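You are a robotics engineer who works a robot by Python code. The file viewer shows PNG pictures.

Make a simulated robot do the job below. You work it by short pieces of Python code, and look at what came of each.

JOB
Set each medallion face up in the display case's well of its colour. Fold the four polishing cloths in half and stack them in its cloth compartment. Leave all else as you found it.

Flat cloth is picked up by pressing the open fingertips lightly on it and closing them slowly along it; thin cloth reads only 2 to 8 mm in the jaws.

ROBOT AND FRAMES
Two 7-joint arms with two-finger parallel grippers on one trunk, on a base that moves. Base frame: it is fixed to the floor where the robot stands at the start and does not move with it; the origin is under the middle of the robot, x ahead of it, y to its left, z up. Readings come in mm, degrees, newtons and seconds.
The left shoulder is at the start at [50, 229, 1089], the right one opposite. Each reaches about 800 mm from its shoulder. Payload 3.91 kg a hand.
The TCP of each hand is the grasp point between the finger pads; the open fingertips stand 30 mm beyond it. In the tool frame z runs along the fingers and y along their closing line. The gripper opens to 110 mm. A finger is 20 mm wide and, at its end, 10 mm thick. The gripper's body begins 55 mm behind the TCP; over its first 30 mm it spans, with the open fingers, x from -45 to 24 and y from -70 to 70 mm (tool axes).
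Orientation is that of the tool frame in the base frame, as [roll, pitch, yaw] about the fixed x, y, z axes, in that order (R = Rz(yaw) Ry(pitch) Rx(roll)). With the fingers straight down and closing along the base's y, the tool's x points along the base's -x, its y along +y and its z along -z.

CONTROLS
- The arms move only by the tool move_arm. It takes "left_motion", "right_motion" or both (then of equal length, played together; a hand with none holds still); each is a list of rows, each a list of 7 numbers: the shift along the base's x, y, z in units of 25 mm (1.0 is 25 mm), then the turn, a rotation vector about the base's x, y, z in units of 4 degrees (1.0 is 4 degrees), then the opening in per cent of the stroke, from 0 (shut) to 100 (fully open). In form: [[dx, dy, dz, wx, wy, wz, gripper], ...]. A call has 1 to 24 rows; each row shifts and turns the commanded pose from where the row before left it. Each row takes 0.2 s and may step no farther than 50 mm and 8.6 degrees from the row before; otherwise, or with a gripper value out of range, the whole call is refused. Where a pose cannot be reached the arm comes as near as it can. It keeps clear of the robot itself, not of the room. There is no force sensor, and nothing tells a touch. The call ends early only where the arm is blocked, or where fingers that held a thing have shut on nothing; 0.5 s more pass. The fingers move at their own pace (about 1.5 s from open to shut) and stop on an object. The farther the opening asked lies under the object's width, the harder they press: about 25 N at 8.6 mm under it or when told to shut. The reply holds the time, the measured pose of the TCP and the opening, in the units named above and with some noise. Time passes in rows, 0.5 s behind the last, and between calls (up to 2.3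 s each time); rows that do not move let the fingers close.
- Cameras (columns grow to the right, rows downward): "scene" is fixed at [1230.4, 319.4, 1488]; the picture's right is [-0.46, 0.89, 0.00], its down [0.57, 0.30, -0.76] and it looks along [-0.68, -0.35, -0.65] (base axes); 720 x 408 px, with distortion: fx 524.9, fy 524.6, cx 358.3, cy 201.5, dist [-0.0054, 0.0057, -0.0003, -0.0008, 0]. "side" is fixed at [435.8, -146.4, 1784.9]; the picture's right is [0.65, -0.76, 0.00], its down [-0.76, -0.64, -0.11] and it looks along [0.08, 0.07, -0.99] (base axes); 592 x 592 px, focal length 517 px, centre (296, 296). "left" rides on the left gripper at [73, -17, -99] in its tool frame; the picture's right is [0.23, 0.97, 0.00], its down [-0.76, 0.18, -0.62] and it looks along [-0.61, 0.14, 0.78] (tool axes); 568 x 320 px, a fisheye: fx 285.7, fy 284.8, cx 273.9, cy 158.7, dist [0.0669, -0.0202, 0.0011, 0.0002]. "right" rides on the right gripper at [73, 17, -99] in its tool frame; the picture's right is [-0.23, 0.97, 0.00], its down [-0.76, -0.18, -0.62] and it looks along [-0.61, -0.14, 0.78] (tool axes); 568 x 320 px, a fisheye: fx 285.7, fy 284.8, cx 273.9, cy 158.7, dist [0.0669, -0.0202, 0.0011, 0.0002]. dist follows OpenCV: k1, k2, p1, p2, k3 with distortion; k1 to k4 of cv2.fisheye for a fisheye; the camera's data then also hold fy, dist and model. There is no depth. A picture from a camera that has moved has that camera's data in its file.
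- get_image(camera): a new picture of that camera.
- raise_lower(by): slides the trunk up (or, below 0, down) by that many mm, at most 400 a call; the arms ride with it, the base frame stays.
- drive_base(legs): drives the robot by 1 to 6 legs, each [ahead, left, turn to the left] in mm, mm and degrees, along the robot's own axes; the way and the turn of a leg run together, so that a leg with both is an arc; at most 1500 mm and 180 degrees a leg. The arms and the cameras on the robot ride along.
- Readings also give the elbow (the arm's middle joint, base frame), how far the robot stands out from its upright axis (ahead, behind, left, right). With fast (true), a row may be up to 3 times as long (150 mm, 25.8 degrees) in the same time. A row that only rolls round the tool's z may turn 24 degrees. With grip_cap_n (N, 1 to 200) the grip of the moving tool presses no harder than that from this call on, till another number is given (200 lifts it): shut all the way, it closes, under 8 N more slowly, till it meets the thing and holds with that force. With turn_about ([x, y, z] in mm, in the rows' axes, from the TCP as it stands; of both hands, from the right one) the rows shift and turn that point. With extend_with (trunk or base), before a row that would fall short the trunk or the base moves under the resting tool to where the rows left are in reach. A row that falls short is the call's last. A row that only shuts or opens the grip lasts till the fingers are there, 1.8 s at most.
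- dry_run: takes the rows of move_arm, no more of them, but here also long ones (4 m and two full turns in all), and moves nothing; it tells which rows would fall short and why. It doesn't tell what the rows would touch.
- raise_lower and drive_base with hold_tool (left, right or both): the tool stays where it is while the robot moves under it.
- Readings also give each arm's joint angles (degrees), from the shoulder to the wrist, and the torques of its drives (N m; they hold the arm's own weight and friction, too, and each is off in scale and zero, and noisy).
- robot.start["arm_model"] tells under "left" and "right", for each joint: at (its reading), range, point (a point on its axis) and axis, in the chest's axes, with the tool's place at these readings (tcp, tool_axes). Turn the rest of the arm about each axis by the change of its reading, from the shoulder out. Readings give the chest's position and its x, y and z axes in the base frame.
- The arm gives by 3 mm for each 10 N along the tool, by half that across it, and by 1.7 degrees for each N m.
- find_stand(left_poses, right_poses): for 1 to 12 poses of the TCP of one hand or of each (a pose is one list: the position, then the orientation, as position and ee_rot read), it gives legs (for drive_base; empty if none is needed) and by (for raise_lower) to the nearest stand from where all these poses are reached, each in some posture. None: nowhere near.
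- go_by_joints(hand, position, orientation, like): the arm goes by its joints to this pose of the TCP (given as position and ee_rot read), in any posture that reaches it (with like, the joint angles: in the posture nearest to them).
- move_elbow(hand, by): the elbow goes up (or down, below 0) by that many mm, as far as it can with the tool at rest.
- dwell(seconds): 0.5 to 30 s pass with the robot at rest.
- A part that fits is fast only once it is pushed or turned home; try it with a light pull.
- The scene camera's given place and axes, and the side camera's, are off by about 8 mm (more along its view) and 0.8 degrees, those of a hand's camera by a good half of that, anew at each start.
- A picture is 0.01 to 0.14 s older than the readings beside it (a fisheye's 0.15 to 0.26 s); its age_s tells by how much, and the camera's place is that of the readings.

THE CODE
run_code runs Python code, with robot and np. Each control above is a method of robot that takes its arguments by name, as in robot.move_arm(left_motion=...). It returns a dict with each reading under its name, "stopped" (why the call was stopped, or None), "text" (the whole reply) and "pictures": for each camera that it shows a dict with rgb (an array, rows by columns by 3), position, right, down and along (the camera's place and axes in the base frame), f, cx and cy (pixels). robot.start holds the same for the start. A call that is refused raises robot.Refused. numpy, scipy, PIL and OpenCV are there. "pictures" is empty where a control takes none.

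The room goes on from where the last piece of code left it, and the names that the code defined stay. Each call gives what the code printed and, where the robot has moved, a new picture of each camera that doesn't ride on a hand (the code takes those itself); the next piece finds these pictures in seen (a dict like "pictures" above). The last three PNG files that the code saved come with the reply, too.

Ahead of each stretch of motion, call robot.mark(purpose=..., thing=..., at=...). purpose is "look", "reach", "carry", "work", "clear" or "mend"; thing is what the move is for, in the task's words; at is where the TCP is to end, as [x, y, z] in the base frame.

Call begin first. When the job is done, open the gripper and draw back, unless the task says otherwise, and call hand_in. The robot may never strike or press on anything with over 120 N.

Request:
begin()

```text
The code runs in /workdir/runs/start0.
t: 0.0
left_position: [523.7, 246.4, 1008.5]
left_ee_rot: [179.8, -0.2, -179.6]
left_grip_width: 109.9
left_joint angles: [104.9, 42.0, -92.8, 81.8, 99.9, -99.0, 40.7]
left_joint torques: [13.14, -1.11, 5.62, -1.16, 0.08, 0.0, 0.06]
left_elbow: [286.0, 422.0, 1149.9]
right_position: [431.2, -209.0, 1049.6]
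right_ee_rot: [179.8, 0.0, 180.0]
right_grip_width: 109.9
right_joint angles: [117.6, 47.6, -97.8, 103.2, -68.9, 97.9, -124.1]
right_joint torques: [10.29, -2.58, 6.11, -1.71, 0.14, -0.11, 0.05]
right_elbow: [250.1, -443.9, 1190.2]
trunk travel left (down, up): [-309.0, 194.0]
robot x, y, heading: [-3.2, -1.1, -0.1]
stands out: [570.0, 300.0, 480.0, 510.0]
chest position: [0.0, 0.0, 1088.7]
chest axes: [[1.0, 0.0, 0.0], [0.0, 1.0, 0.0], [0.0, 0.0, 1.0]]
at 0 s; pictures: scene, side
```

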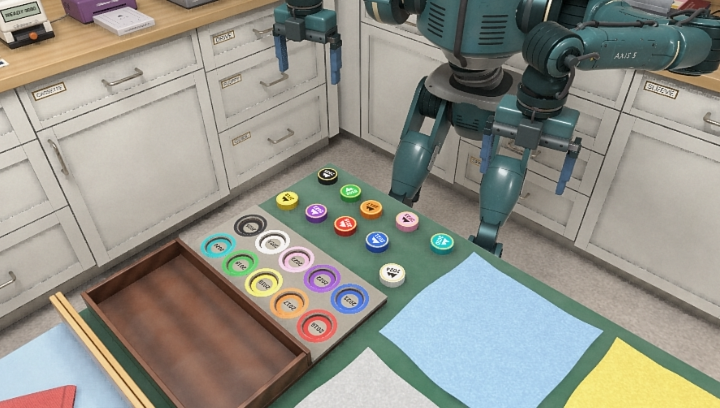

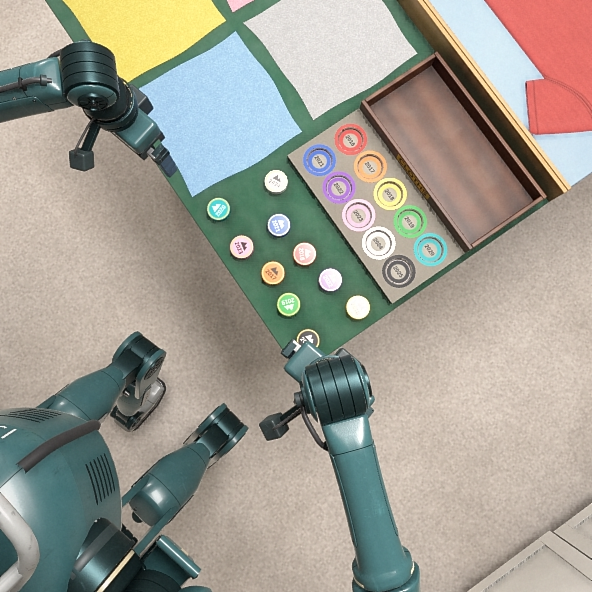

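```python
import cv2, json
from PIL import Image
print({k:(v if k not in('pictures','text') else None) for k,v in robot.start.items()})
P0=robot.start['pictures']
for k,v in P0.items():
    print(k,{a:b for a,b in v.items() if a!='rgb'})
def save(img,name,scale=1):
    im=Image.fromarray(img)
    if scale!=1: im=im.resize((int(im.width*scale),int(im.height*scale)),Image.LANCZOS)
    im.save(name)
L=robot.get_image(camera='left'); R=robot.get_image(camera='right')
print(L['text'])
L0=L['pictures']['left'];R0=R['pictures']['right']
print({a:b for a,b in L0.items() if a!='rgb'})
save(np.vstack([L0['rgb'],R0['rgb']]),'hands.png',2)
save(P0['scene']['rgb'],'scene.png',2.5)
save(P0['side']['rgb'],'side.png',2.5)
```

```text
{'stopped': None, 'text': None, 't': 0.0, 'left_position': [523.7, 246.4, 1008.5], 'left_ee_rot': [179.8, -0.2, -179.6], 'left_grip_width': 109.9, 'left_joint angles': [104.9, 42.0, -92.8, 81.8, 99.9, -99.0, 40.7], 'left_joint torques': [13.14, -1.11, 5.62, -1.16, 0.08, 0.0, 0.06], 'left_elbow': [286.0, 422.0, 1149.9], 'right_position': [431.2, -209.0, 1049.6], 'right_ee_rot': [179.8, 0.0, 180.0], 'right_grip_width': 109.9, 'right_joint angles': [117.6, 47.6, -97.8, 103.2, -68.9, 97.9, -124.1], 'right_joint torques': [10.29, -2.58, 6.11, -1.71, 0.14, -0.11, 0.05], 'right_elbow': [250.1, -443.9, 1190.2], 'trunk travel left (down, up)': [-309.0, 194.0], 'robot x, y, heading': [-3.2, -1.1, -0.1], 'stands out': [570.0, 300.0, 480.0, 510.0], 'chest position': [0.0, 0.0, 1088.7], 'chest axes': [[1.0, 0.0, 0.0], [0.0, 1.0, 0.0], [0.0, 0.0, 1.0]], 'pictures': None, 'arm_model': {'left': {'at': [104.87, 42.05, -92.81, 81.79, 99.93, -98.96, 40.66], 'range': [[-66.0, 170.0], [-23.0, 147.0], [-147.0, 147.0], [2.0, 144.0], [-164.0, 164.0], [-115.0, 115.0], [-172.0, 172.0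]], 'point': [[50.0, 164.6, 0.0], [50.0, 229.0, 0.0], [116.7, 291.3, 17.7], [285.7, 421.8, 61.6], [370.5, 375.9, 79.4], [524.4, 245.6, 110.1], [524.2, 245.8, 55.1]], 'axis': [[0.0, -1.0, 0.0], [-0.2567, 0.0, 0.9665], [-0.7177, -0.6697, -0.1906], [0.2246, 0.0365, -0.9738], [-0.7548, 0.6385, -0.1502], [-0.6458, -0.7635, -0.0005], [0.004, -0.004, 1.0]], 'slides': [False, False, False, False, False, False, False], 'tcp': [523.7, 246.4, -79.9], 'tool_axes': [[-1.0, -0.0076, 0.004], [-0.0076, 1.0, 0.0041], [-0.004, 0.004, -1.0]]}, 'right': {'at': [117.6, 47.55, -97.79, 103.22, -68.89, 97.91, -124.13], 'range': [[-66.0, 170.0], [-23.0, 147.0], [-147.0, 147.0], [2.0, 144.0], [-164.0, 164.0], [-115.0, 115.0], [-172.0, 172.0]], 'point': [[50.0, -164.6, 0.0], [50.0, -229.0, 0.0], [105.6, -297.6, 29.1], [249.6, -444.4, 101.3], [317.8, -377.0, 121.9], [431.1, -209.8, 150.8], [431.1, -209.5, 95.8]], 'axis': [[0.0, -1.0, 0.0], [0.4633, 0.0, -0.8862], [0.5981, -0.7379, 0.3127], [-0.3704, 0.0915, 0.9244], [0.5551, 0.8197, 0.1413], [-0.8282, 0.5604, 0.0023], [0.0001, 0.0043, -1.0]], 'slides': [False, False, False, False, False, False, False], 'tcp': [431.1, -208.9, -39.2], 'tool_axes': [[-1.0, -0.0007, -0.0001], [-0.0007, 1.0, 0.0043], [0.0001, 0.0043, -1.0]]}}}
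scene {'position': array([1230.4,  319.4, 1488. ]), 'right': array([-0.4642,  0.8857,  0.    ]), 'down': array([ 0.5726,  0.3001, -0.7629]), 'along': array([-0.6758, -0.3542, -0.6465]), 'f': 524.9, 'cx': 358.3, 'cy': 201.5, 'fy': 524.6, 'dist': array([-0.0054,  0.0057, -0.0003, -0.0008,  0.    ]), 'model': 'radial', 'age_s': 0.092}
right {'position': array([ 358.2, -192.3, 1148.9]), 'right': array([0.2279, 0.9737, 0.0047]), 'down': array([ 0.7609, -0.181 ,  0.6232]), 'along': array([ 0.6076, -0.1386, -0.7821]), 'f': 285.7, 'cx': 273.9, 'cy': 158.7, 'fy': 284.8, 'dist': array([ 0.0669, -0.0202,  0.0011,  0.0002]), 'model': 'fisheye', 'age_s': 0.236}
left {'position': array([ 451.2,  228.3, 1107.6]), 'right': array([-0.2334,  0.9724,  0.005 ]), 'down': array([0.7623, 0.1798, 0.6217]), 'along': array([ 0.6037,  0.149 , -0.7832]), 'f': 285.7, 'cx': 273.9, 'cy': 158.7, 'fy': 284.8, 'dist': array([ 0.0669, -0.0202,  0.0011,  0.0002]), 'model': 'fisheye', 'age_s': 0.212}
side {'position': array([ 435.8, -146.4, 1784.9]), 'right': array([ 0.6469, -0.7626,  0.    ]), 'down': array([-0.7582, -0.6431, -0.1078]), 'along': array([ 0.0822,  0.0697, -0.9942]), 'f': 517.2, 'cx': 296.0, 'cy': 296.0, 'age_s': 0.114}
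taken
{'position': array([ 451.2,  228.3, 1107.6]), 'right': array([-0.2334,  0.9724,  0.005 ]), 'down': array([0.7623, 0.1798, 0.6217]), 'along': array([ 0.6037,  0.149 , -0.7832]), 'f': 285.7, 'cx': 273.9, 'cy': 158.7, 'fy': 284.8, 'dist': array([ 0.0669, -0.0202,  0.0011,  0.0002]), 'model': 'fisheye', 'age_s': 0.212}
at 0 s; pictures: hands.png, scene.png, side.png
```

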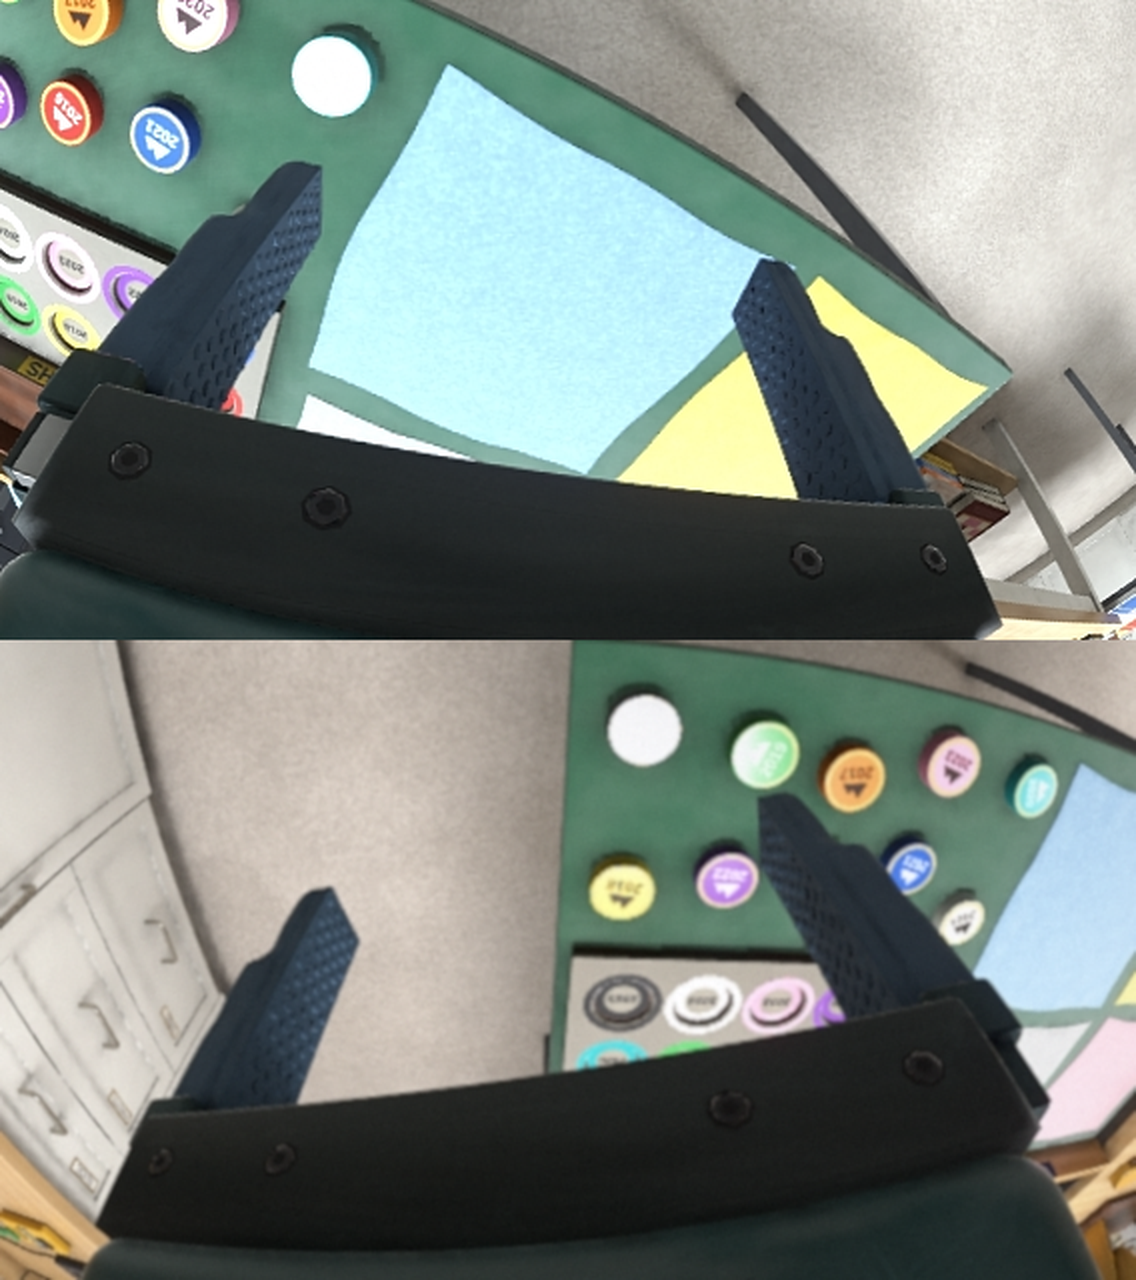

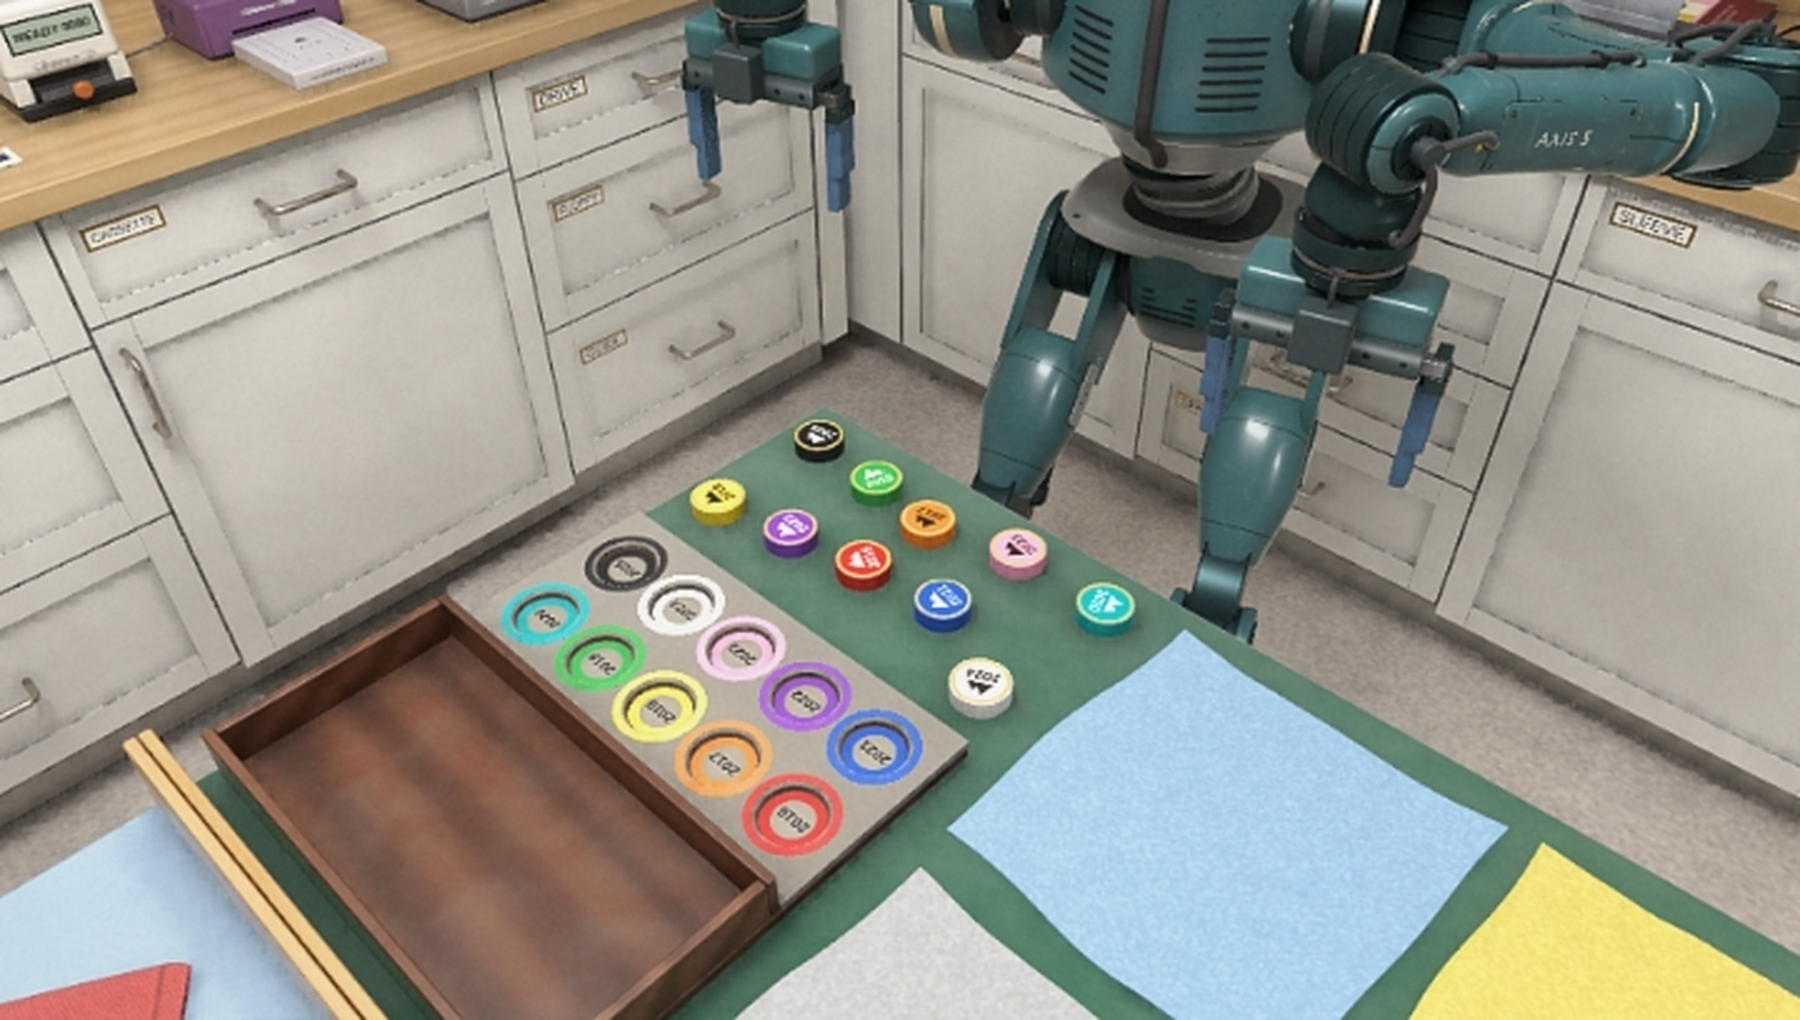

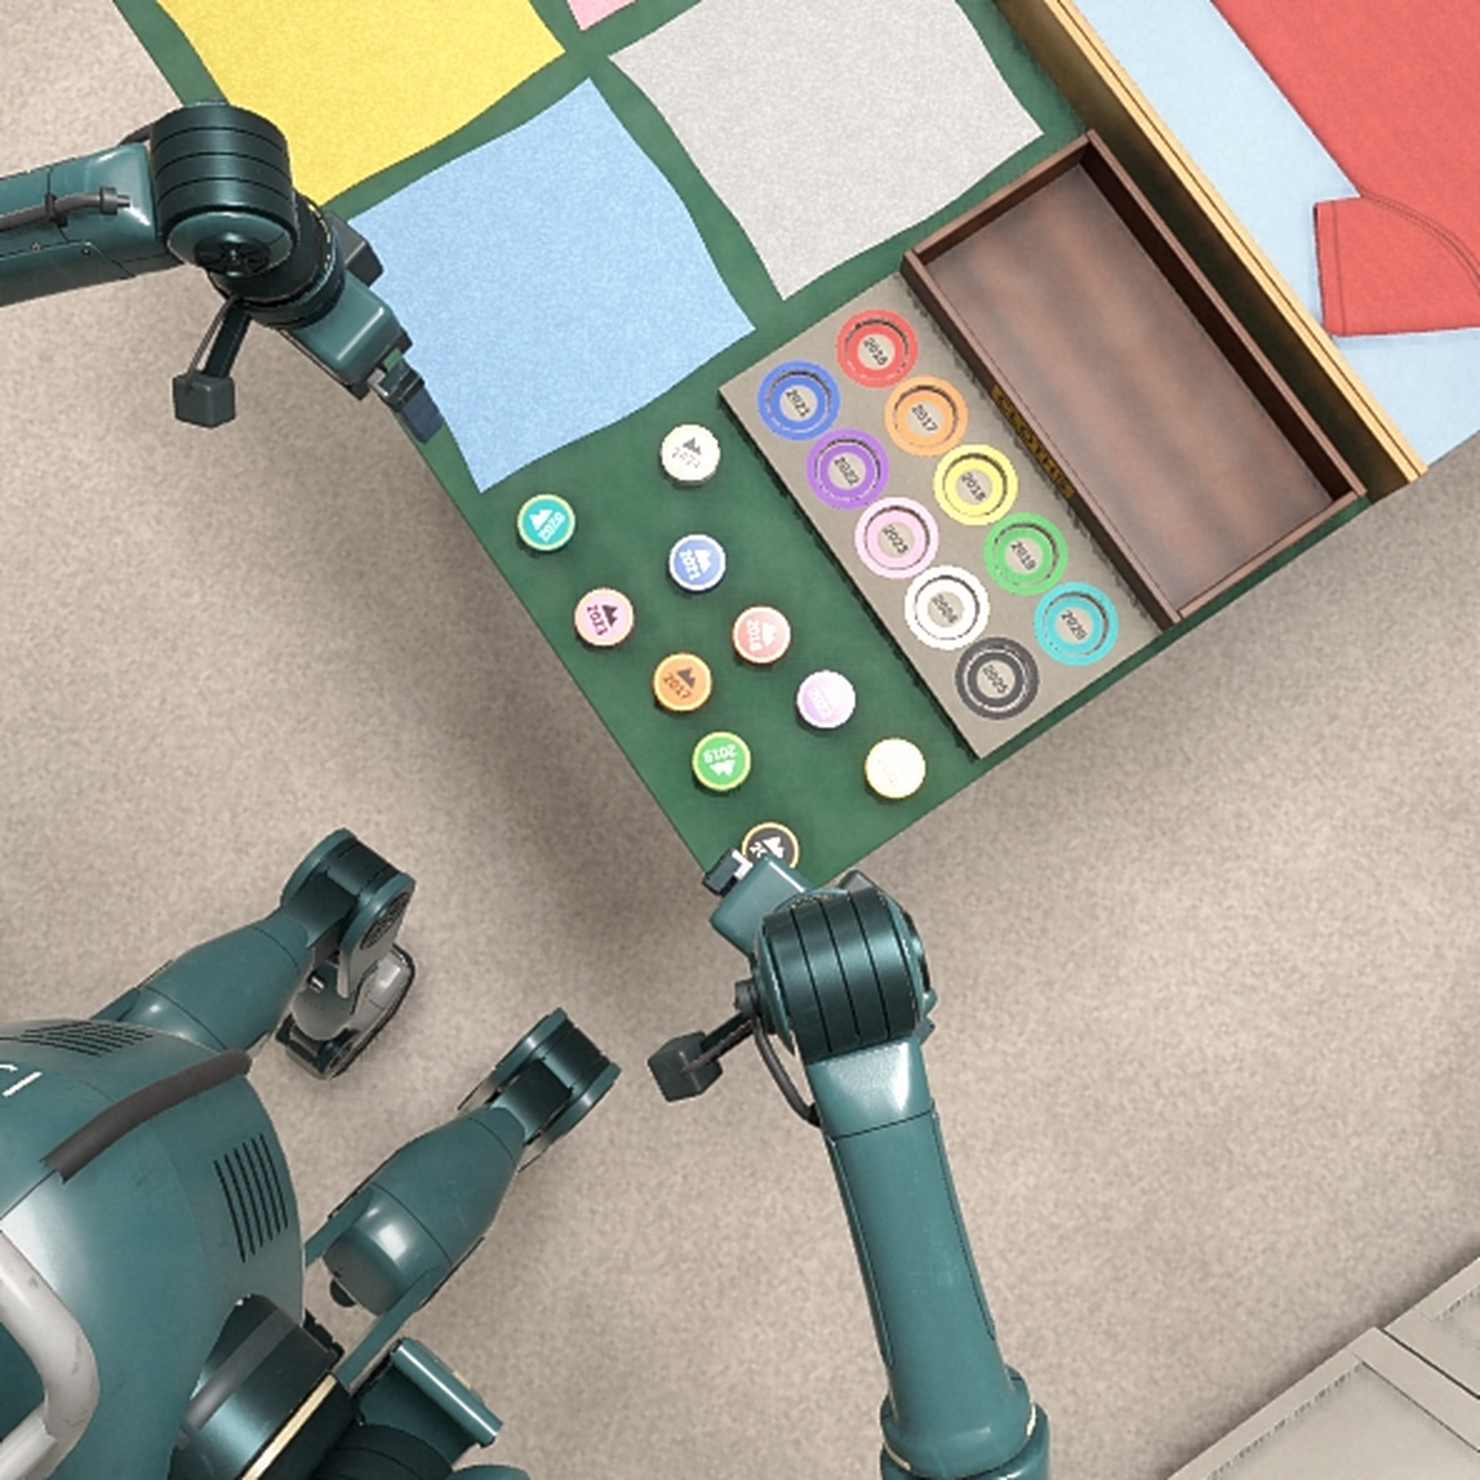

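```python
from scipy.spatial.transform import Rotation as Rot
from scipy.optimize import least_squares
def camR(c):
    M=np.array([c['right'],c['down'],c['along']],float)
    U,S,Vt=np.linalg.svd(M); return U@Vt
def Kmat(c): return np.array([[c['f'],0,c['cx']],[0,c.get('fy',c['f']),c['cy']],[0,0,1.]])
def proj(c,P):
    P=np.atleast_2d(np.array(P,float)); X=(P-c['position'])@camR(c).T
    m=c.get('model')
    if m=='fisheye':
        r=np.hypot(X[:,0],X[:,1]); th=np.arctan2(r,X[:,2]); k=c['dist']
        td=th*(1+k[0]*th**2+k[1]*th**4+k[2]*th**6+k[3]*th**8)
        s=td/np.maximum(r,1e-9)
        return np.stack([c['f']*X[:,0]*s+c['cx'],c['fy']*X[:,1]*s+c['cy']],1)
    x=X[:,0]/X[:,2];y=X[:,1]/X[:,2]
    if m=='radial':
        k1,k2,p1,p2,k3=c['dist'];r2=x*x+y*y;g=1+k1*r2+k2*r2**2+k3*r2**3
        x,y=x*g+2*p1*x*y+p2*(r2+2*x*x),y*g+p1*(r2+2*y*y)+2*p2*x*y
    return np.stack([c['f']*x+c['cx'],c.get('fy',c['f'])*y+c['cy']],1)
def ray(c,uv):
    uv=np.atleast_2d(np.array(uv,float)); m=c.get('model')
    x=(uv[:,0]-c['cx'])/c['f']; y=(uv[:,1]-c['cy'])/c.get('fy',c['f'])
    if m=='fisheye':
        td=np.hypot(x,y);k=c['dist'];th=td.copy()
        for i in range(20):
            f=th*(1+k[0]*th**2+k[1]*th**4+k[2]*th**6+k[3]*th**8)-td
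            th-=f/(1+3*k[0]*th**2+5*k[1]*th**4+7*k[2]*th**6+9*k[3]*th**8)
        s=np.sin(th)/np.maximum(td,1e-9); d=np.stack([x*s,y*s,np.cos(th)],1)
    else:
        if m=='radial':
            p=cv2.undistortPoints(uv.reshape(-1,1,2),Kmat(c),np.array(c['dist'])).reshape(-1,2);x,y=p[:,0],p[:,1]
        d=np.stack([x,y,np.ones_like(x)],1); d/=np.linalg.norm(d,axis=1)[:,None]
    return d@camR(c)
def onz(c,uv,z):
    d=ray(c,uv); t=(z-c['position'][2])/d[:,2]; return c['position']+d*t[:,None]
def tri(obs):
    A=np.zeros((3,3));b=np.zeros(3)
    for c,uv in obs:
        d=ray(c,uv)[0];M=np.eye(3)-np.outer(d,d);A+=M;b+=M@c['position']
    p=np.linalg.solve(A,b)
    return p,[float(np.linalg.norm(np.cross(ray(c,uv)[0],p-c['position']))) for c,uv in obs]
def crop(img,x0,y0,x1,y1,s,name,grid=None):
    im=cv2.resize(img[y0:y1,x0:x1],None,fx=s,fy=s,interpolation=cv2.INTER_CUBIC)
    if grid:
        for x in range((x0//grid+1)*grid,x1,grid):
            X=int((x-x0+.5)*s);cv2.line(im,(X,0),(X,8),(255,0,0),1);cv2.putText(im,str(x),(X-12,20),0,0.4,(255,0,0),1)
        for y in range((y0//grid+1)*grid,y1,grid):
            Y=int((y-y0+.5)*s);cv2.line(im,(0,Y),(8,Y),(255,0,0),1);cv2.putText(im,str(y),(10,Y+4),0,0.4,(255,0,0),1)
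    Image.fromarray(im).save(name); return im
SC0,SD0=P0['scene'],P0['side']
def f25(p): return ((p[0]+.5)/2.5-.5,(p[1]+.5)/2.5-.5)
def f2(p): return ((p[0]+.5)/2-.5,(p[1]+.5)/2-.5)
med_sc=dict(black=(819,434),green=(876,478),orange=(928,518),pink=(1018,548),teal=(1105,603),yellow=(718,495),purple=(790,527),red=(863,559),blue=(943,599),white=(980,681))
med_sd=dict(black=(770,851),green=(721,761),orange=(682,682),pink=(604,616),teal=(546,522),yellow=(895,768),purple=(826,698),red=(761,634),blue=(697,562),white=(690,453))
for k in med_sc:
    print(k,*tri([(SC0,f25(med_sc[k])),(SD0,f25(med_sd[k]))]))
w_sc=dict(black=(626,563),white=(680,604),pink=(741,648),purple=(805,696),blue=(874,747),teal=(546,614),green=(600,658),yellow=(659,706),orange=(724,758),red=(793,814))
w_sd=dict(black=(997,678),white=(946,607),pink=(897,537),purple=(848,469),blue=(799,401),teal=(1076,623),green=(1026,553),yellow=(976,484),orange=(926,416),red=(877,348))
for k in w_sc:
    print('well',k,*tri([(SC0,f25(w_sc[k])),(SD0,f25(w_sd[k]))]))
for n,a,b in [('blue c1',(1185,630),(483,492)),('blue c2',(948,829),(755,328)),('grey',(920,868),(783,299)),('case top',(968,745),(720,389)),('case top2',(644,513),(979,757)),('box a',(444,595),(1174,623)),('box b',(204,737),(1367,494)),('box c',(776,882),(903,254))]:
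    print(n,*tri([(SC0,f25(a)),(SD0,f25(b))]))
crop(SD0['rgb'],190,110,470,360,5,'a.png',20)
crop(SC0['rgb'],180,150,470,370,5,'b.png',20)
```

```text
black [ 468.58634114 -151.21202224  810.09116071] [2.929247468660412, 2.929247468660452]
green [496.89969711 -79.79152736 809.22032807] [3.7419173162978754, 3.741917316297935]
orange [523.64273443 -18.43985404 811.11573066] [4.025627044926043, 4.025627044926099]
pink [523.82151733  59.45261266 812.37546421] [4.57657612301208, 4.576576123012045]
teal [550.38880555 140.77012374 813.89946801] [5.0560766516524085, 5.056076651652507]
yellow [ 577.35037206 -182.45536621  810.41100231] [2.3889413245521642, 2.3889413245522957]
purple [ 584.78886066 -109.19635083  811.86282947] [3.265273157836717, 3.2652731578367207]
red [590.66640922 -40.27897519 812.34254024] [3.8400019424041836, 3.8400019424042338]
blue [601.64473892  33.01436096 812.94306796] [4.109062685866062, 4.109062685866117]
white [663.40717068  92.10013008 815.00853962] [4.6770086291283715, 4.677008629128531]
well black [ 679.85318155 -197.4140259   813.39488821] [2.0491154582816065, 2.0491154582816624]
well white [ 697.61706494 -134.1263639   814.54823829] [3.283174819579278, 3.2831748195793886]
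well pink [714.99674784 -70.59653326 815.66986589] [2.9368527574296, 2.9368527574297354]
well purple [732.09597041  -7.88586574 815.52766419] [3.2936800633378867, 3.2936800633379266]
well blue [749.18784487  55.11959228 816.35671953] [3.918502631839441, 3.918502631839503]
well teal [ 751.40475762 -216.10877795  813.80157339] [1.4740061259763444, 1.4740061259762576]
well green [ 768.97408587 -153.16896004  815.42808891] [2.0630445351636864, 2.0630445351638493]
well yellow [786.24570573 -90.09277925 816.38643524] [2.574345161570521, 2.574345161570454]
well orange [803.05902113 -26.70525875 816.97209082] [2.8853007682019585, 2.8853007682018306]
well red [820.37945884  36.33558074 818.34118501] [3.499075720267111, 3.49907572026714]
blue c1 [537.6195431  198.42210037 801.53463674] [4.320368473013702, 4.320368473013697]
blue c2 [776.24325871 122.33184752 804.35065529] [4.103703725348906, 4.103703725348953]
grey [809.29095527 120.30431353 804.28170801] [4.822248123424389, 4.822248123424413]
case top [717.48701788 108.17813037 814.35872411] [4.2980183246573125, 4.298018324657263]
case top2 [ 623.89508694 -223.98181001  810.17705904] [0.4137640653174635, 0.41376406531757126]
box a [ 789.54821694 -269.61569112  841.52977076] [1.5774417707174682, 1.5774417707176098]
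box b [ 958.51424509 -317.10426389  841.37318497] [0.9660410189229427, 0.9660410189227175]
box c [880.57253044  63.47325848 844.42932402] [3.9143891529660495, 3.914389152965952]
at 0 s; pictures: a.png, b.png
```

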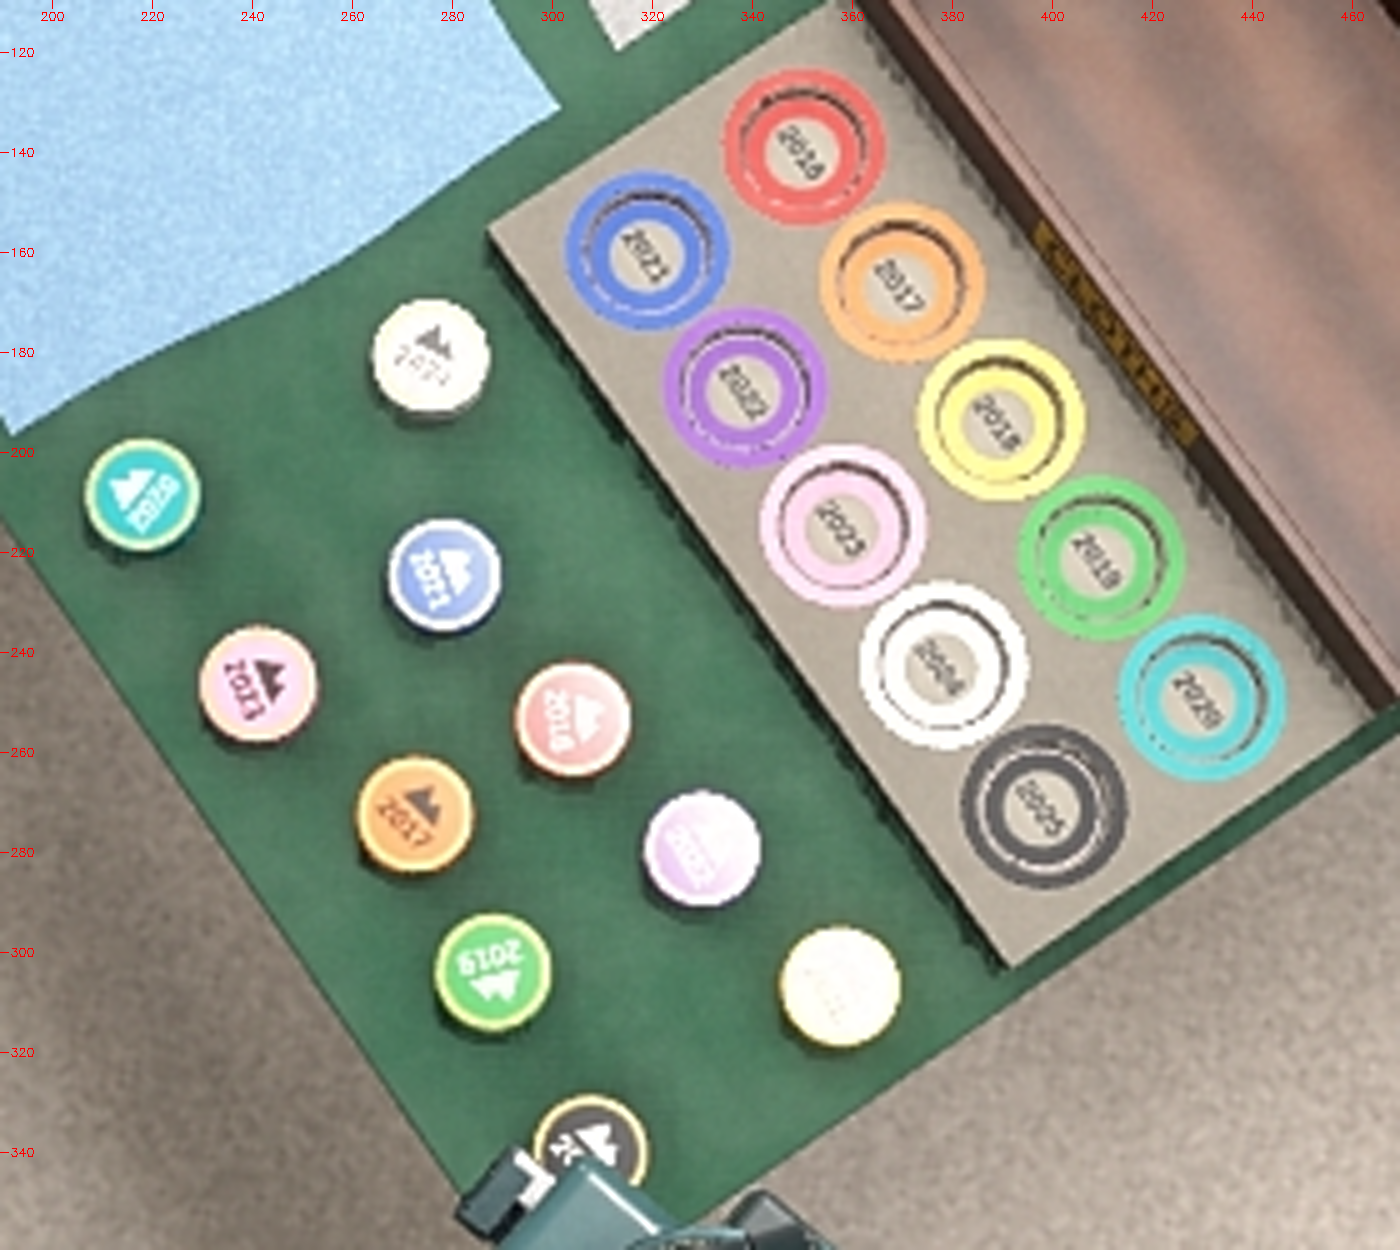

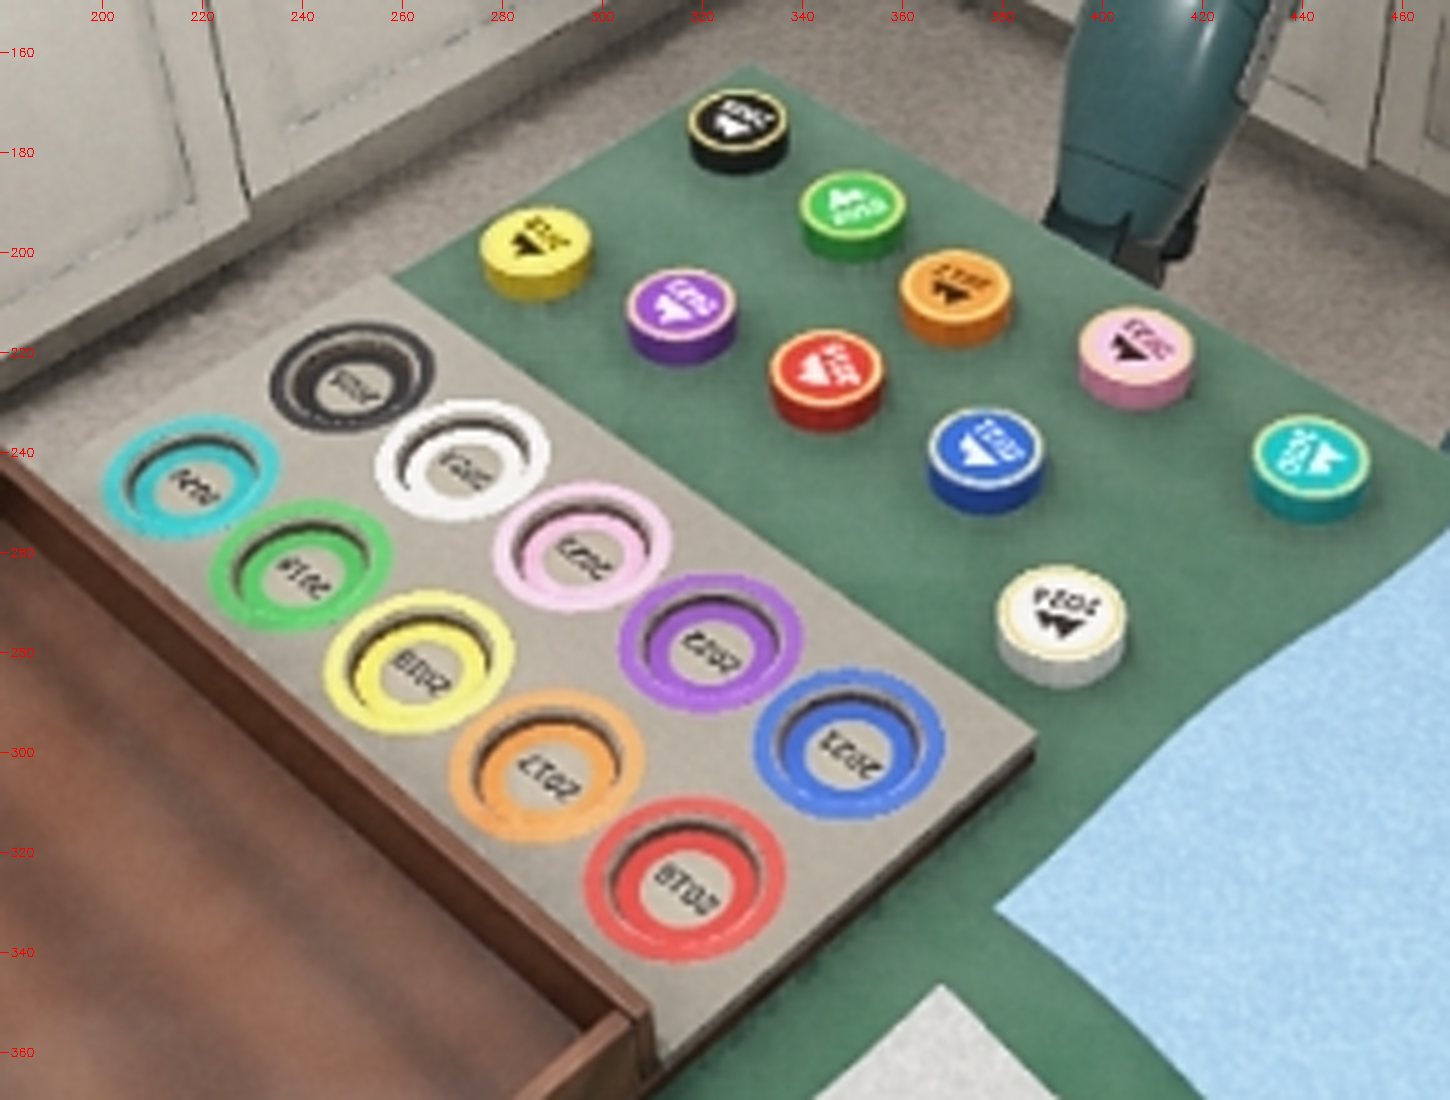

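```python
from scipy.ndimage import map_coordinates
from scipy.optimize import minimize
def samp(c,P):
    uv=proj(c,P.reshape(-1,3)); im=c['rgb'].astype(np.float32)
    return np.stack([map_coordinates(im[:,:,k],[uv[:,1],uv[:,0]],order=1,mode='nearest') for k in range(3)],1).reshape(P.shape[:-1]+(3,))
def topview(c,z,x0,x1,y0,y1,res=0.5):
    # picture: up = +x, left = +y
    xs=np.arange(x1,x0,-res);ys=np.arange(y1,y0,-res)
    X,Y=np.meshgrid(xs,ys,indexing='ij');P=np.stack([X,Y,np.full_like(X,z)],-1)
    uv=proj(c,P.reshape(-1,3)).reshape(X.shape+(2,)).astype(np.float32)
    return cv2.remap(c['rgb'],uv[...,0],uv[...,1],cv2.INTER_CUBIC)
ANG=np.linspace(0,2*np.pi,90,endpoint=False)
def radial_profile(c,ctr,rs):
    P=np.stack([ctr[0]+rs[:,None]*np.cos(ANG),ctr[1]+rs[:,None]*np.sin(ANG),np.full((len(rs),len(ANG)),ctr[2])],-1)
    return samp(c,P)
def symfit(c,ctr,r0,r1):
    # centre at which the rings r0..r1 are most nearly uniform round the circle
    rs=np.arange(r0,r1+.01,0.5)
    def cost(p):
        I=radial_profile(c,[p[0],p[1],ctr[2]],rs); d=np.diff(I,axis=0)
        return -np.sum(np.mean(d,axis=1)**2)
    best=min(((cost((ctr[0]+a,ctr[1]+b)),a,b) for a in np.arange(-3,3.1,1.5) for b in np.arange(-3,3.1,1.5)))
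    p0=np.array([ctr[0]+best[1],ctr[1]+best[2]])
    r=minimize(cost,p0,method='Nelder-Mead',options=dict(xatol=0.02,fatol=1e-3,initial_simplex=[p0,p0+[1,0],p0+[0,1]]))
    return np.array([r.x[0],r.x[1],ctr[2]])
for k in ['red','blue','green']:
    p=onz(SD0,f25(w_sd[k]),814)[0]; p=symfit(SD0,p,28,35)
    rs=np.arange(10,36,1.);print(k,p);print(np.c_[rs,radial_profile(SD0,p,rs).mean(1)].round().astype(int).T)
for k in ['teal','green','orange']:
    p=onz(SD0,f25(med_sd[k]),812)[0]; p=symfit(SD0,p,17,25)
    rs=np.arange(14,27,.5);print(k,p);print(np.c_[rs*10,radial_profile(SD0,p,rs).mean(1)].round().astype(int).T)
np.set_printoptions(linewidth=200,suppress=True,precision=2)
```

```text
red [819.77619342  40.53376091 814.        ]
[[ 10  11  12  13  14  15  16  17  18  19  20  21  22  23  24  25  26  27
   28  29  30  31  32  33  34  35]
 [213 220 224 230 236 239 240 239 237 233 224 208 193 190 201 217 230 237
  239 237 230 224 220 213 203 195]
 [193 191 184 174 164 152 139 128 122 120 119 113 108 112 123 132 134 129
  125 124 127 138 154 167 171 173]
 [178 177 170 162 153 142 130 120 115 114 112 106 101 104 115 124 126 122
  118 116 119 127 142 153 155 156]]
blue [748.25104967  59.90673497 814.        ]
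[[ 10  11  12  13  14  15  16  17  18  19  20  21  22  23  24  25  26  27
   28  29  30  31  32  33  34  35]
 [204 201 197 186 170 152 134 122 117 119 124 123 120 126 137 142 137 127
  122 120 125 138 159 177 184 187]
 [196 196 196 190 180 169 156 148 144 143 144 138 131 134 145 154 155 151
  150 149 149 156 168 177 178 177]
 [188 194 204 211 216 219 220 221 221 219 213 198 181 178 190 205 216 223
  227 226 219 212 207 199 187 177]]
green [ 767.57304821 -151.15370112  814.        ]
[[ 10  11  12  13  14  15  16  17  18  19  20  21  22  23  24  25  26  27
   28  29  30  31  32  33  34  35]
 [200 199 197 189 177 163 150 140 136 139 142 137 130 131 133 139 145 144
  140 139 144 153 160 165 172 179]
 [195 201 208 213 216 217 216 215 215 213 207 191 174 168 172 187 207 219
  223 223 220 213 201 188 182 181]
 [177 178 178 175 168 159 150 143 141 142 142 134 124 122 125 133 143 146
  144 143 145 149 149 149 153 158]]
teal [548.51299208 146.39897754 812.        ]
[[140 145 150 155 160 165 170 175 180 185 190 195 200 205 210 215 220 225
  230 235 240 245 250 255 260 265]
 [ 94  92  92  94 100 110 122 139 158 178 195 207 211 207 194 169 137 106
   81  66  60  58  60  63  66  68]
 [217 215 213 211 210 210 213 219 228 237 245 249 247 239 223 198 167 136
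  111  97  92  91  92  95  98 100]
 [216 212 208 203 198 195 193 194 198 204 209 212 210 203 189 166 137 110
   88  76  72  72  74  77  80  82]]
green [495.29871006 -76.55084601 812.        ]
[[140 145 150 155 160 165 170 175 180 185 190 195 200 205 210 215 220 225
  230 235 240 245 250 255 260 265]
 [145 143 143 144 147 152 160 173 189 205 219 228 230 223 206 177 142 109
   85  70  63  60  60  62  64  65]
 [228 227 225 223 221 221 222 227 235 243 250 253 251 243 226 198 166 135
  111  98  92  91  92  94  96  98]
 [150 147 144 141 139 138 141 147 156 167 177 184 186 181 167 143 114  88
   69  60  59  61  64  69  72  75]]
orange [521.81115343 -14.98349338 812.        ]
[[140 145 150 155 160 165 170 175 180 185 190 195 200 205 210 215 220 225
  230 235 240 245 250 255 260 265]
 [252 253 252 250 249 248 248 250 252 253 254 255 253 246 229 204 173 142
  116  97  85  79  76  75  74  74]
 [201 202 203 203 203 205 208 214 221 230 237 241 242 235 215 189 158 129
  108  94  86  86  88  91  94  96]
 [142 142 142 141 141 142 145 151 158 167 175 181 184 179 162 139 112  88
   70  60  56  58  62  67  71  74]]
at 0 s; pictures: none, as the robot has not moved
```

```python
np.set_printoptions(linewidth=200,suppress=True,precision=2)
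obs=[] # (cam, point, uv, sigma)
cams=dict(scene=SC0,side=SD0,left=L0,right=R0)
med_l=dict(teal=(333,76),blue=(162,138),red=(68,109))
med_r=dict(black=(644,730),green=(763,754),orange=(852,779),pink=(952,765),teal=(1035,790),yellow=(622,890),purple=(727,880))
w_r=dict(black=(623,1001),white=(703,1003),pink=(780,1005))
def addc(cn,name,uv,z,r0,r1,sig=0.25):
    c=cams[cn];p=onz(c,uv,z)[0];p=symfit(c,p,r0,r1);u=proj(c,p)[0];obs.append((cn,name,u,sig))
    if np.linalg.norm(u-uv)>1.2: print(cn,name,u-uv)
for k in med_sc:
    addc('scene','m_'+k,f25(med_sc[k]),812,16,23)
    addc('side','m_'+k,f25(med_sd[k]),812,16,24,0.25 if k not in('black',) else 0.6)
    addc('scene','w_'+k,f25(w_sc[k]),814,29,35)
    addc('side','w_'+k,f25(w_sd[k]),814,29,35)
for k in med_l: addc('left','m_'+k,f2(med_l[k]),812,16,23,0.4)
for k in med_r: addc('right','m_'+k,f2((med_r[k][0],med_r[k][1]-640)),812,16,23,0.4)
for k in w_r: addc('right','w_'+k,f2((w_r[k][0],w_r[k][1]-640)),814,29,35,0.4)
for n,d in dict(t_b1=dict(scene=(1185,630),side=(483,492),left=(449,65),right=(1080,765)),t_b2=dict(scene=(948,829),side=(755,328),left=(310,367)),t_g1=dict(scene=(920,868),side=(783,299),left=(307,394)),
   t_b4=dict(scene=(1508,828),left=(795,267)),t_y1=dict(scene=(1542,843),left=(819,276)),t_b3=dict(side=(590,77),left=(586,474))).items():
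    for cn,uv in d.items():
        if cn in('scene','side'): u=f25(uv)
        elif cn=='left': u=f2(uv)
        else: u=f2((uv[0],uv[1]-640))
        obs.append((cn,n,np.array(u),0.7))
def adj(c,p):
    d=dict(c);M=camR(c)@Rot.from_rotvec(np.radians(p[3:6])).as_matrix().T
    d['position']=c['position']+p[:3];d['right'],d['down'],d['along']=M;return d
def BA(cams,obs,prior):
    cn=list(cams);names=sorted({o[1] for o in obs})
    Z0=dict(m=812,w=814,t=800)
    x0=[0]*(6*len(cn))+[812,814,800]
    for n in names:
        o=[o for o in obs if o[1]==n][0];x0+=list(onz(cams[o[0]],o[2],Z0[n[0]])[0][:2])
    nb=6*len(cn)
    def unpack(x):
        C={k:adj(cams[k],x[6*i:6*i+6]) for i,k in enumerate(cn)};Z=dict(zip('mwt',x[nb:nb+3]))
        return C,{n:np.array([x[nb+3+2*i],x[nb+4+2*i],Z[n[0]]]) for i,n in enumerate(names)}
    def res(x):
        C,Pn=unpack(x);r=[]
        for k in cn:
            oo=[o for o in obs if o[0]==k]
            r+=list(((proj(C[k],[Pn[o[1]] for o in oo])-np.array([o[2] for o in oo]))/np.array([o[3] for o in oo])[:,None]).ravel())
        for i,k in enumerate(cn): r+=list(x[6*i:6*i+3]/prior[k][0])+list(x[6*i+3:6*i+6]/prior[k][1])
        return np.array(r)
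    s=least_squares(res,np.array(x0,float),loss='soft_l1',f_scale=2)
    C,Pn=unpack(s.x);cov=np.linalg.inv(s.jac.T@s.jac)
    for i,k in enumerate(cn):
        oo=[o for o in obs if o[0]==k];e=proj(C[k],[Pn[o[1]] for o in oo])-np.array([o[2] for o in oo])
        print(k,s.x[6*i:6*i+6],'rms',np.sqrt((e**2).mean()))
    print('z',s.x[nb:nb+3],np.sqrt(np.diag(cov))[nb:nb+5])
    return C,Pn
C,W=BA(cams,obs,dict(scene=(6,0.5),side=(6,0.5),left=(3.5,0.35),right=(3.5,0.35)))
for n in W: print(n,W[n])
```

```text
left m_teal [-1.24  0.39]
left m_blue [-1.74  1.19]
left m_red [-1.89  2.27]
right m_green [1.14 0.57]
right m_orange [1.26 0.69]
right w_black [-0.17  1.44]
right w_white [-0.28  1.35]
right w_pink [-0.69  1.25]
scene [-3.    5.99  6.19 -0.44  0.3   0.16] rms 0.12258142756810832
side [-2.3  -6.57 -0.15 -0.14  0.14 -0.05] rms 0.15578983003627764
left [ 0.34 -1.61 -1.44 -0.24  0.06 -0.3 ] rms 0.20742517316896172
right [ 1.45  1.76 -0.41 -0.28  0.07 -0.07] rms 0.1877983126451676
z [820.53 821.94 807.26] [3.47 3.45 3.58 2.54 2.72]
m_black [ 462.11 -157.58  820.53]
m_blue [593.78  26.04 820.53]
m_green [490.3  -86.23 820.53]
m_orange [516.57 -25.39 820.53]
m_pink [516.09  52.4  820.53]
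m_purple [ 576.35 -116.27  820.53]
m_red [582.76 -47.23 820.53]
m_teal [542.99 134.23 820.53]
m_white [655.58  85.7  820.53]
m_yellow [ 570.07 -188.94  820.53]
t_b1 [530.53 192.58 807.26]
t_b2 [768.22 116.18 807.26]
t_b3 [843.31 352.45 807.26]
t_b4 [603.33 428.79 807.26]
t_g1 [800.86 113.16 807.26]
t_y1 [605.37 449.39 807.26]
w_black [ 671.7  -204.06  821.94]
w_blue [740.89  48.64 821.94]
w_green [ 759.93 -160.22  821.94]
w_orange [794.57 -33.96 821.94]
w_pink [706.46 -77.53 821.94]
w_purple [723.68 -14.52 821.94]
w_red [811.8   29.23 821.94]
w_teal [ 742.52 -223.66  821.94]
w_white [ 689.08 -141.14  821.94]
w_yellow [777.25 -97.24 821.94]
at 0 s; pictures: none, as the robot has not moved
```

```python
def gridview(c,z,x0,x1,y0,y1,res,step=50):
    im=topview(c,z,x0,x1,y0,y1,res).copy()
    for x in range(int(np.ceil(x0/step)*step),int(x1),step):
        r=int((x1-x)/res);cv2.line(im,(0,r),(10,r),(255,0,0),1);cv2.putText(im,str(x),(12,r+4),0,0.4,(255,0,0),1)
        for y in range(int(np.ceil(y0/step)*step),int(y1),step): cv2.drawMarker(im,(int((y1-y)/res),r),(255,0,0),0,5,1)
    for y in range(int(np.ceil(y0/step)*step),int(y1),step):
        q=int((y1-y)/res);cv2.line(im,(q,0),(q,10),(255,0,0),1);cv2.putText(im,str(y),(q-12,22),0,0.4,(255,0,0),1)
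    return im
save(gridview(C['side'],807,350,1250,-400,600,0.75),'a.png')
save(gridview(C['left'],807,400,1000,-100,900,0.75),'b.png')
# well depth: centre of the grey label disc seen from both cameras
for k in ['red','blue','green','purple','teal','orange']:
    out=[]
    for cn in('scene','side'):
        p=W['w_'+k]-[0,0,7];p=symfit(C[cn],p,11.5,16.5);out.append((C[cn],proj(C[cn],p)[0]))
    print(k,tri(out)[0]-W['w_'+k])
for n,a,b in [('case top',(968,745),(720,389)),('case top2',(644,513),(979,757)),('box a',(444,595),(1174,623)),('box b',(204,737),(1367,494)),('box c',(776,882),(903,254)),('floor a',(456,633),(1160,600))]:
    print(n,*tri([(C['scene'],f25(a)),(C['side'],f25(b))]))
crop(SD0['rgb'],340,20,592,280,5,'c.png',20)
```

```text
red [-0.01  0.05 -5.86]
blue [ 0.11  0.08 -5.87]
green [-0.05 -0.19 -6.12]
purple [-0.    0.04 -5.99]
teal [ 0.14  0.07 -6.16]
orange [-0.04 -0.02 -5.99]
case top [709.37 101.56 818.58] [0.3438280318939876, 0.34382803189401695]
case top2 [ 616.04 -230.49  819.57] [1.8494554642998045, 1.8494554642998104]
box a [ 781.16 -276.82  848.56] [0.2805163458484039, 0.28051634584821766]
box b [ 950.61 -325.31  845.81] [1.2575597501217057, 1.2575597501216746]
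box c [872.43  56.65 846.18] [0.03895976302659723, 0.03895976302658333]
floor a [ 794.45 -259.79  830.27] [0.4251332659134242, 0.4251332659133272]
at 0 s; pictures: a.png, b.png, c.png
```

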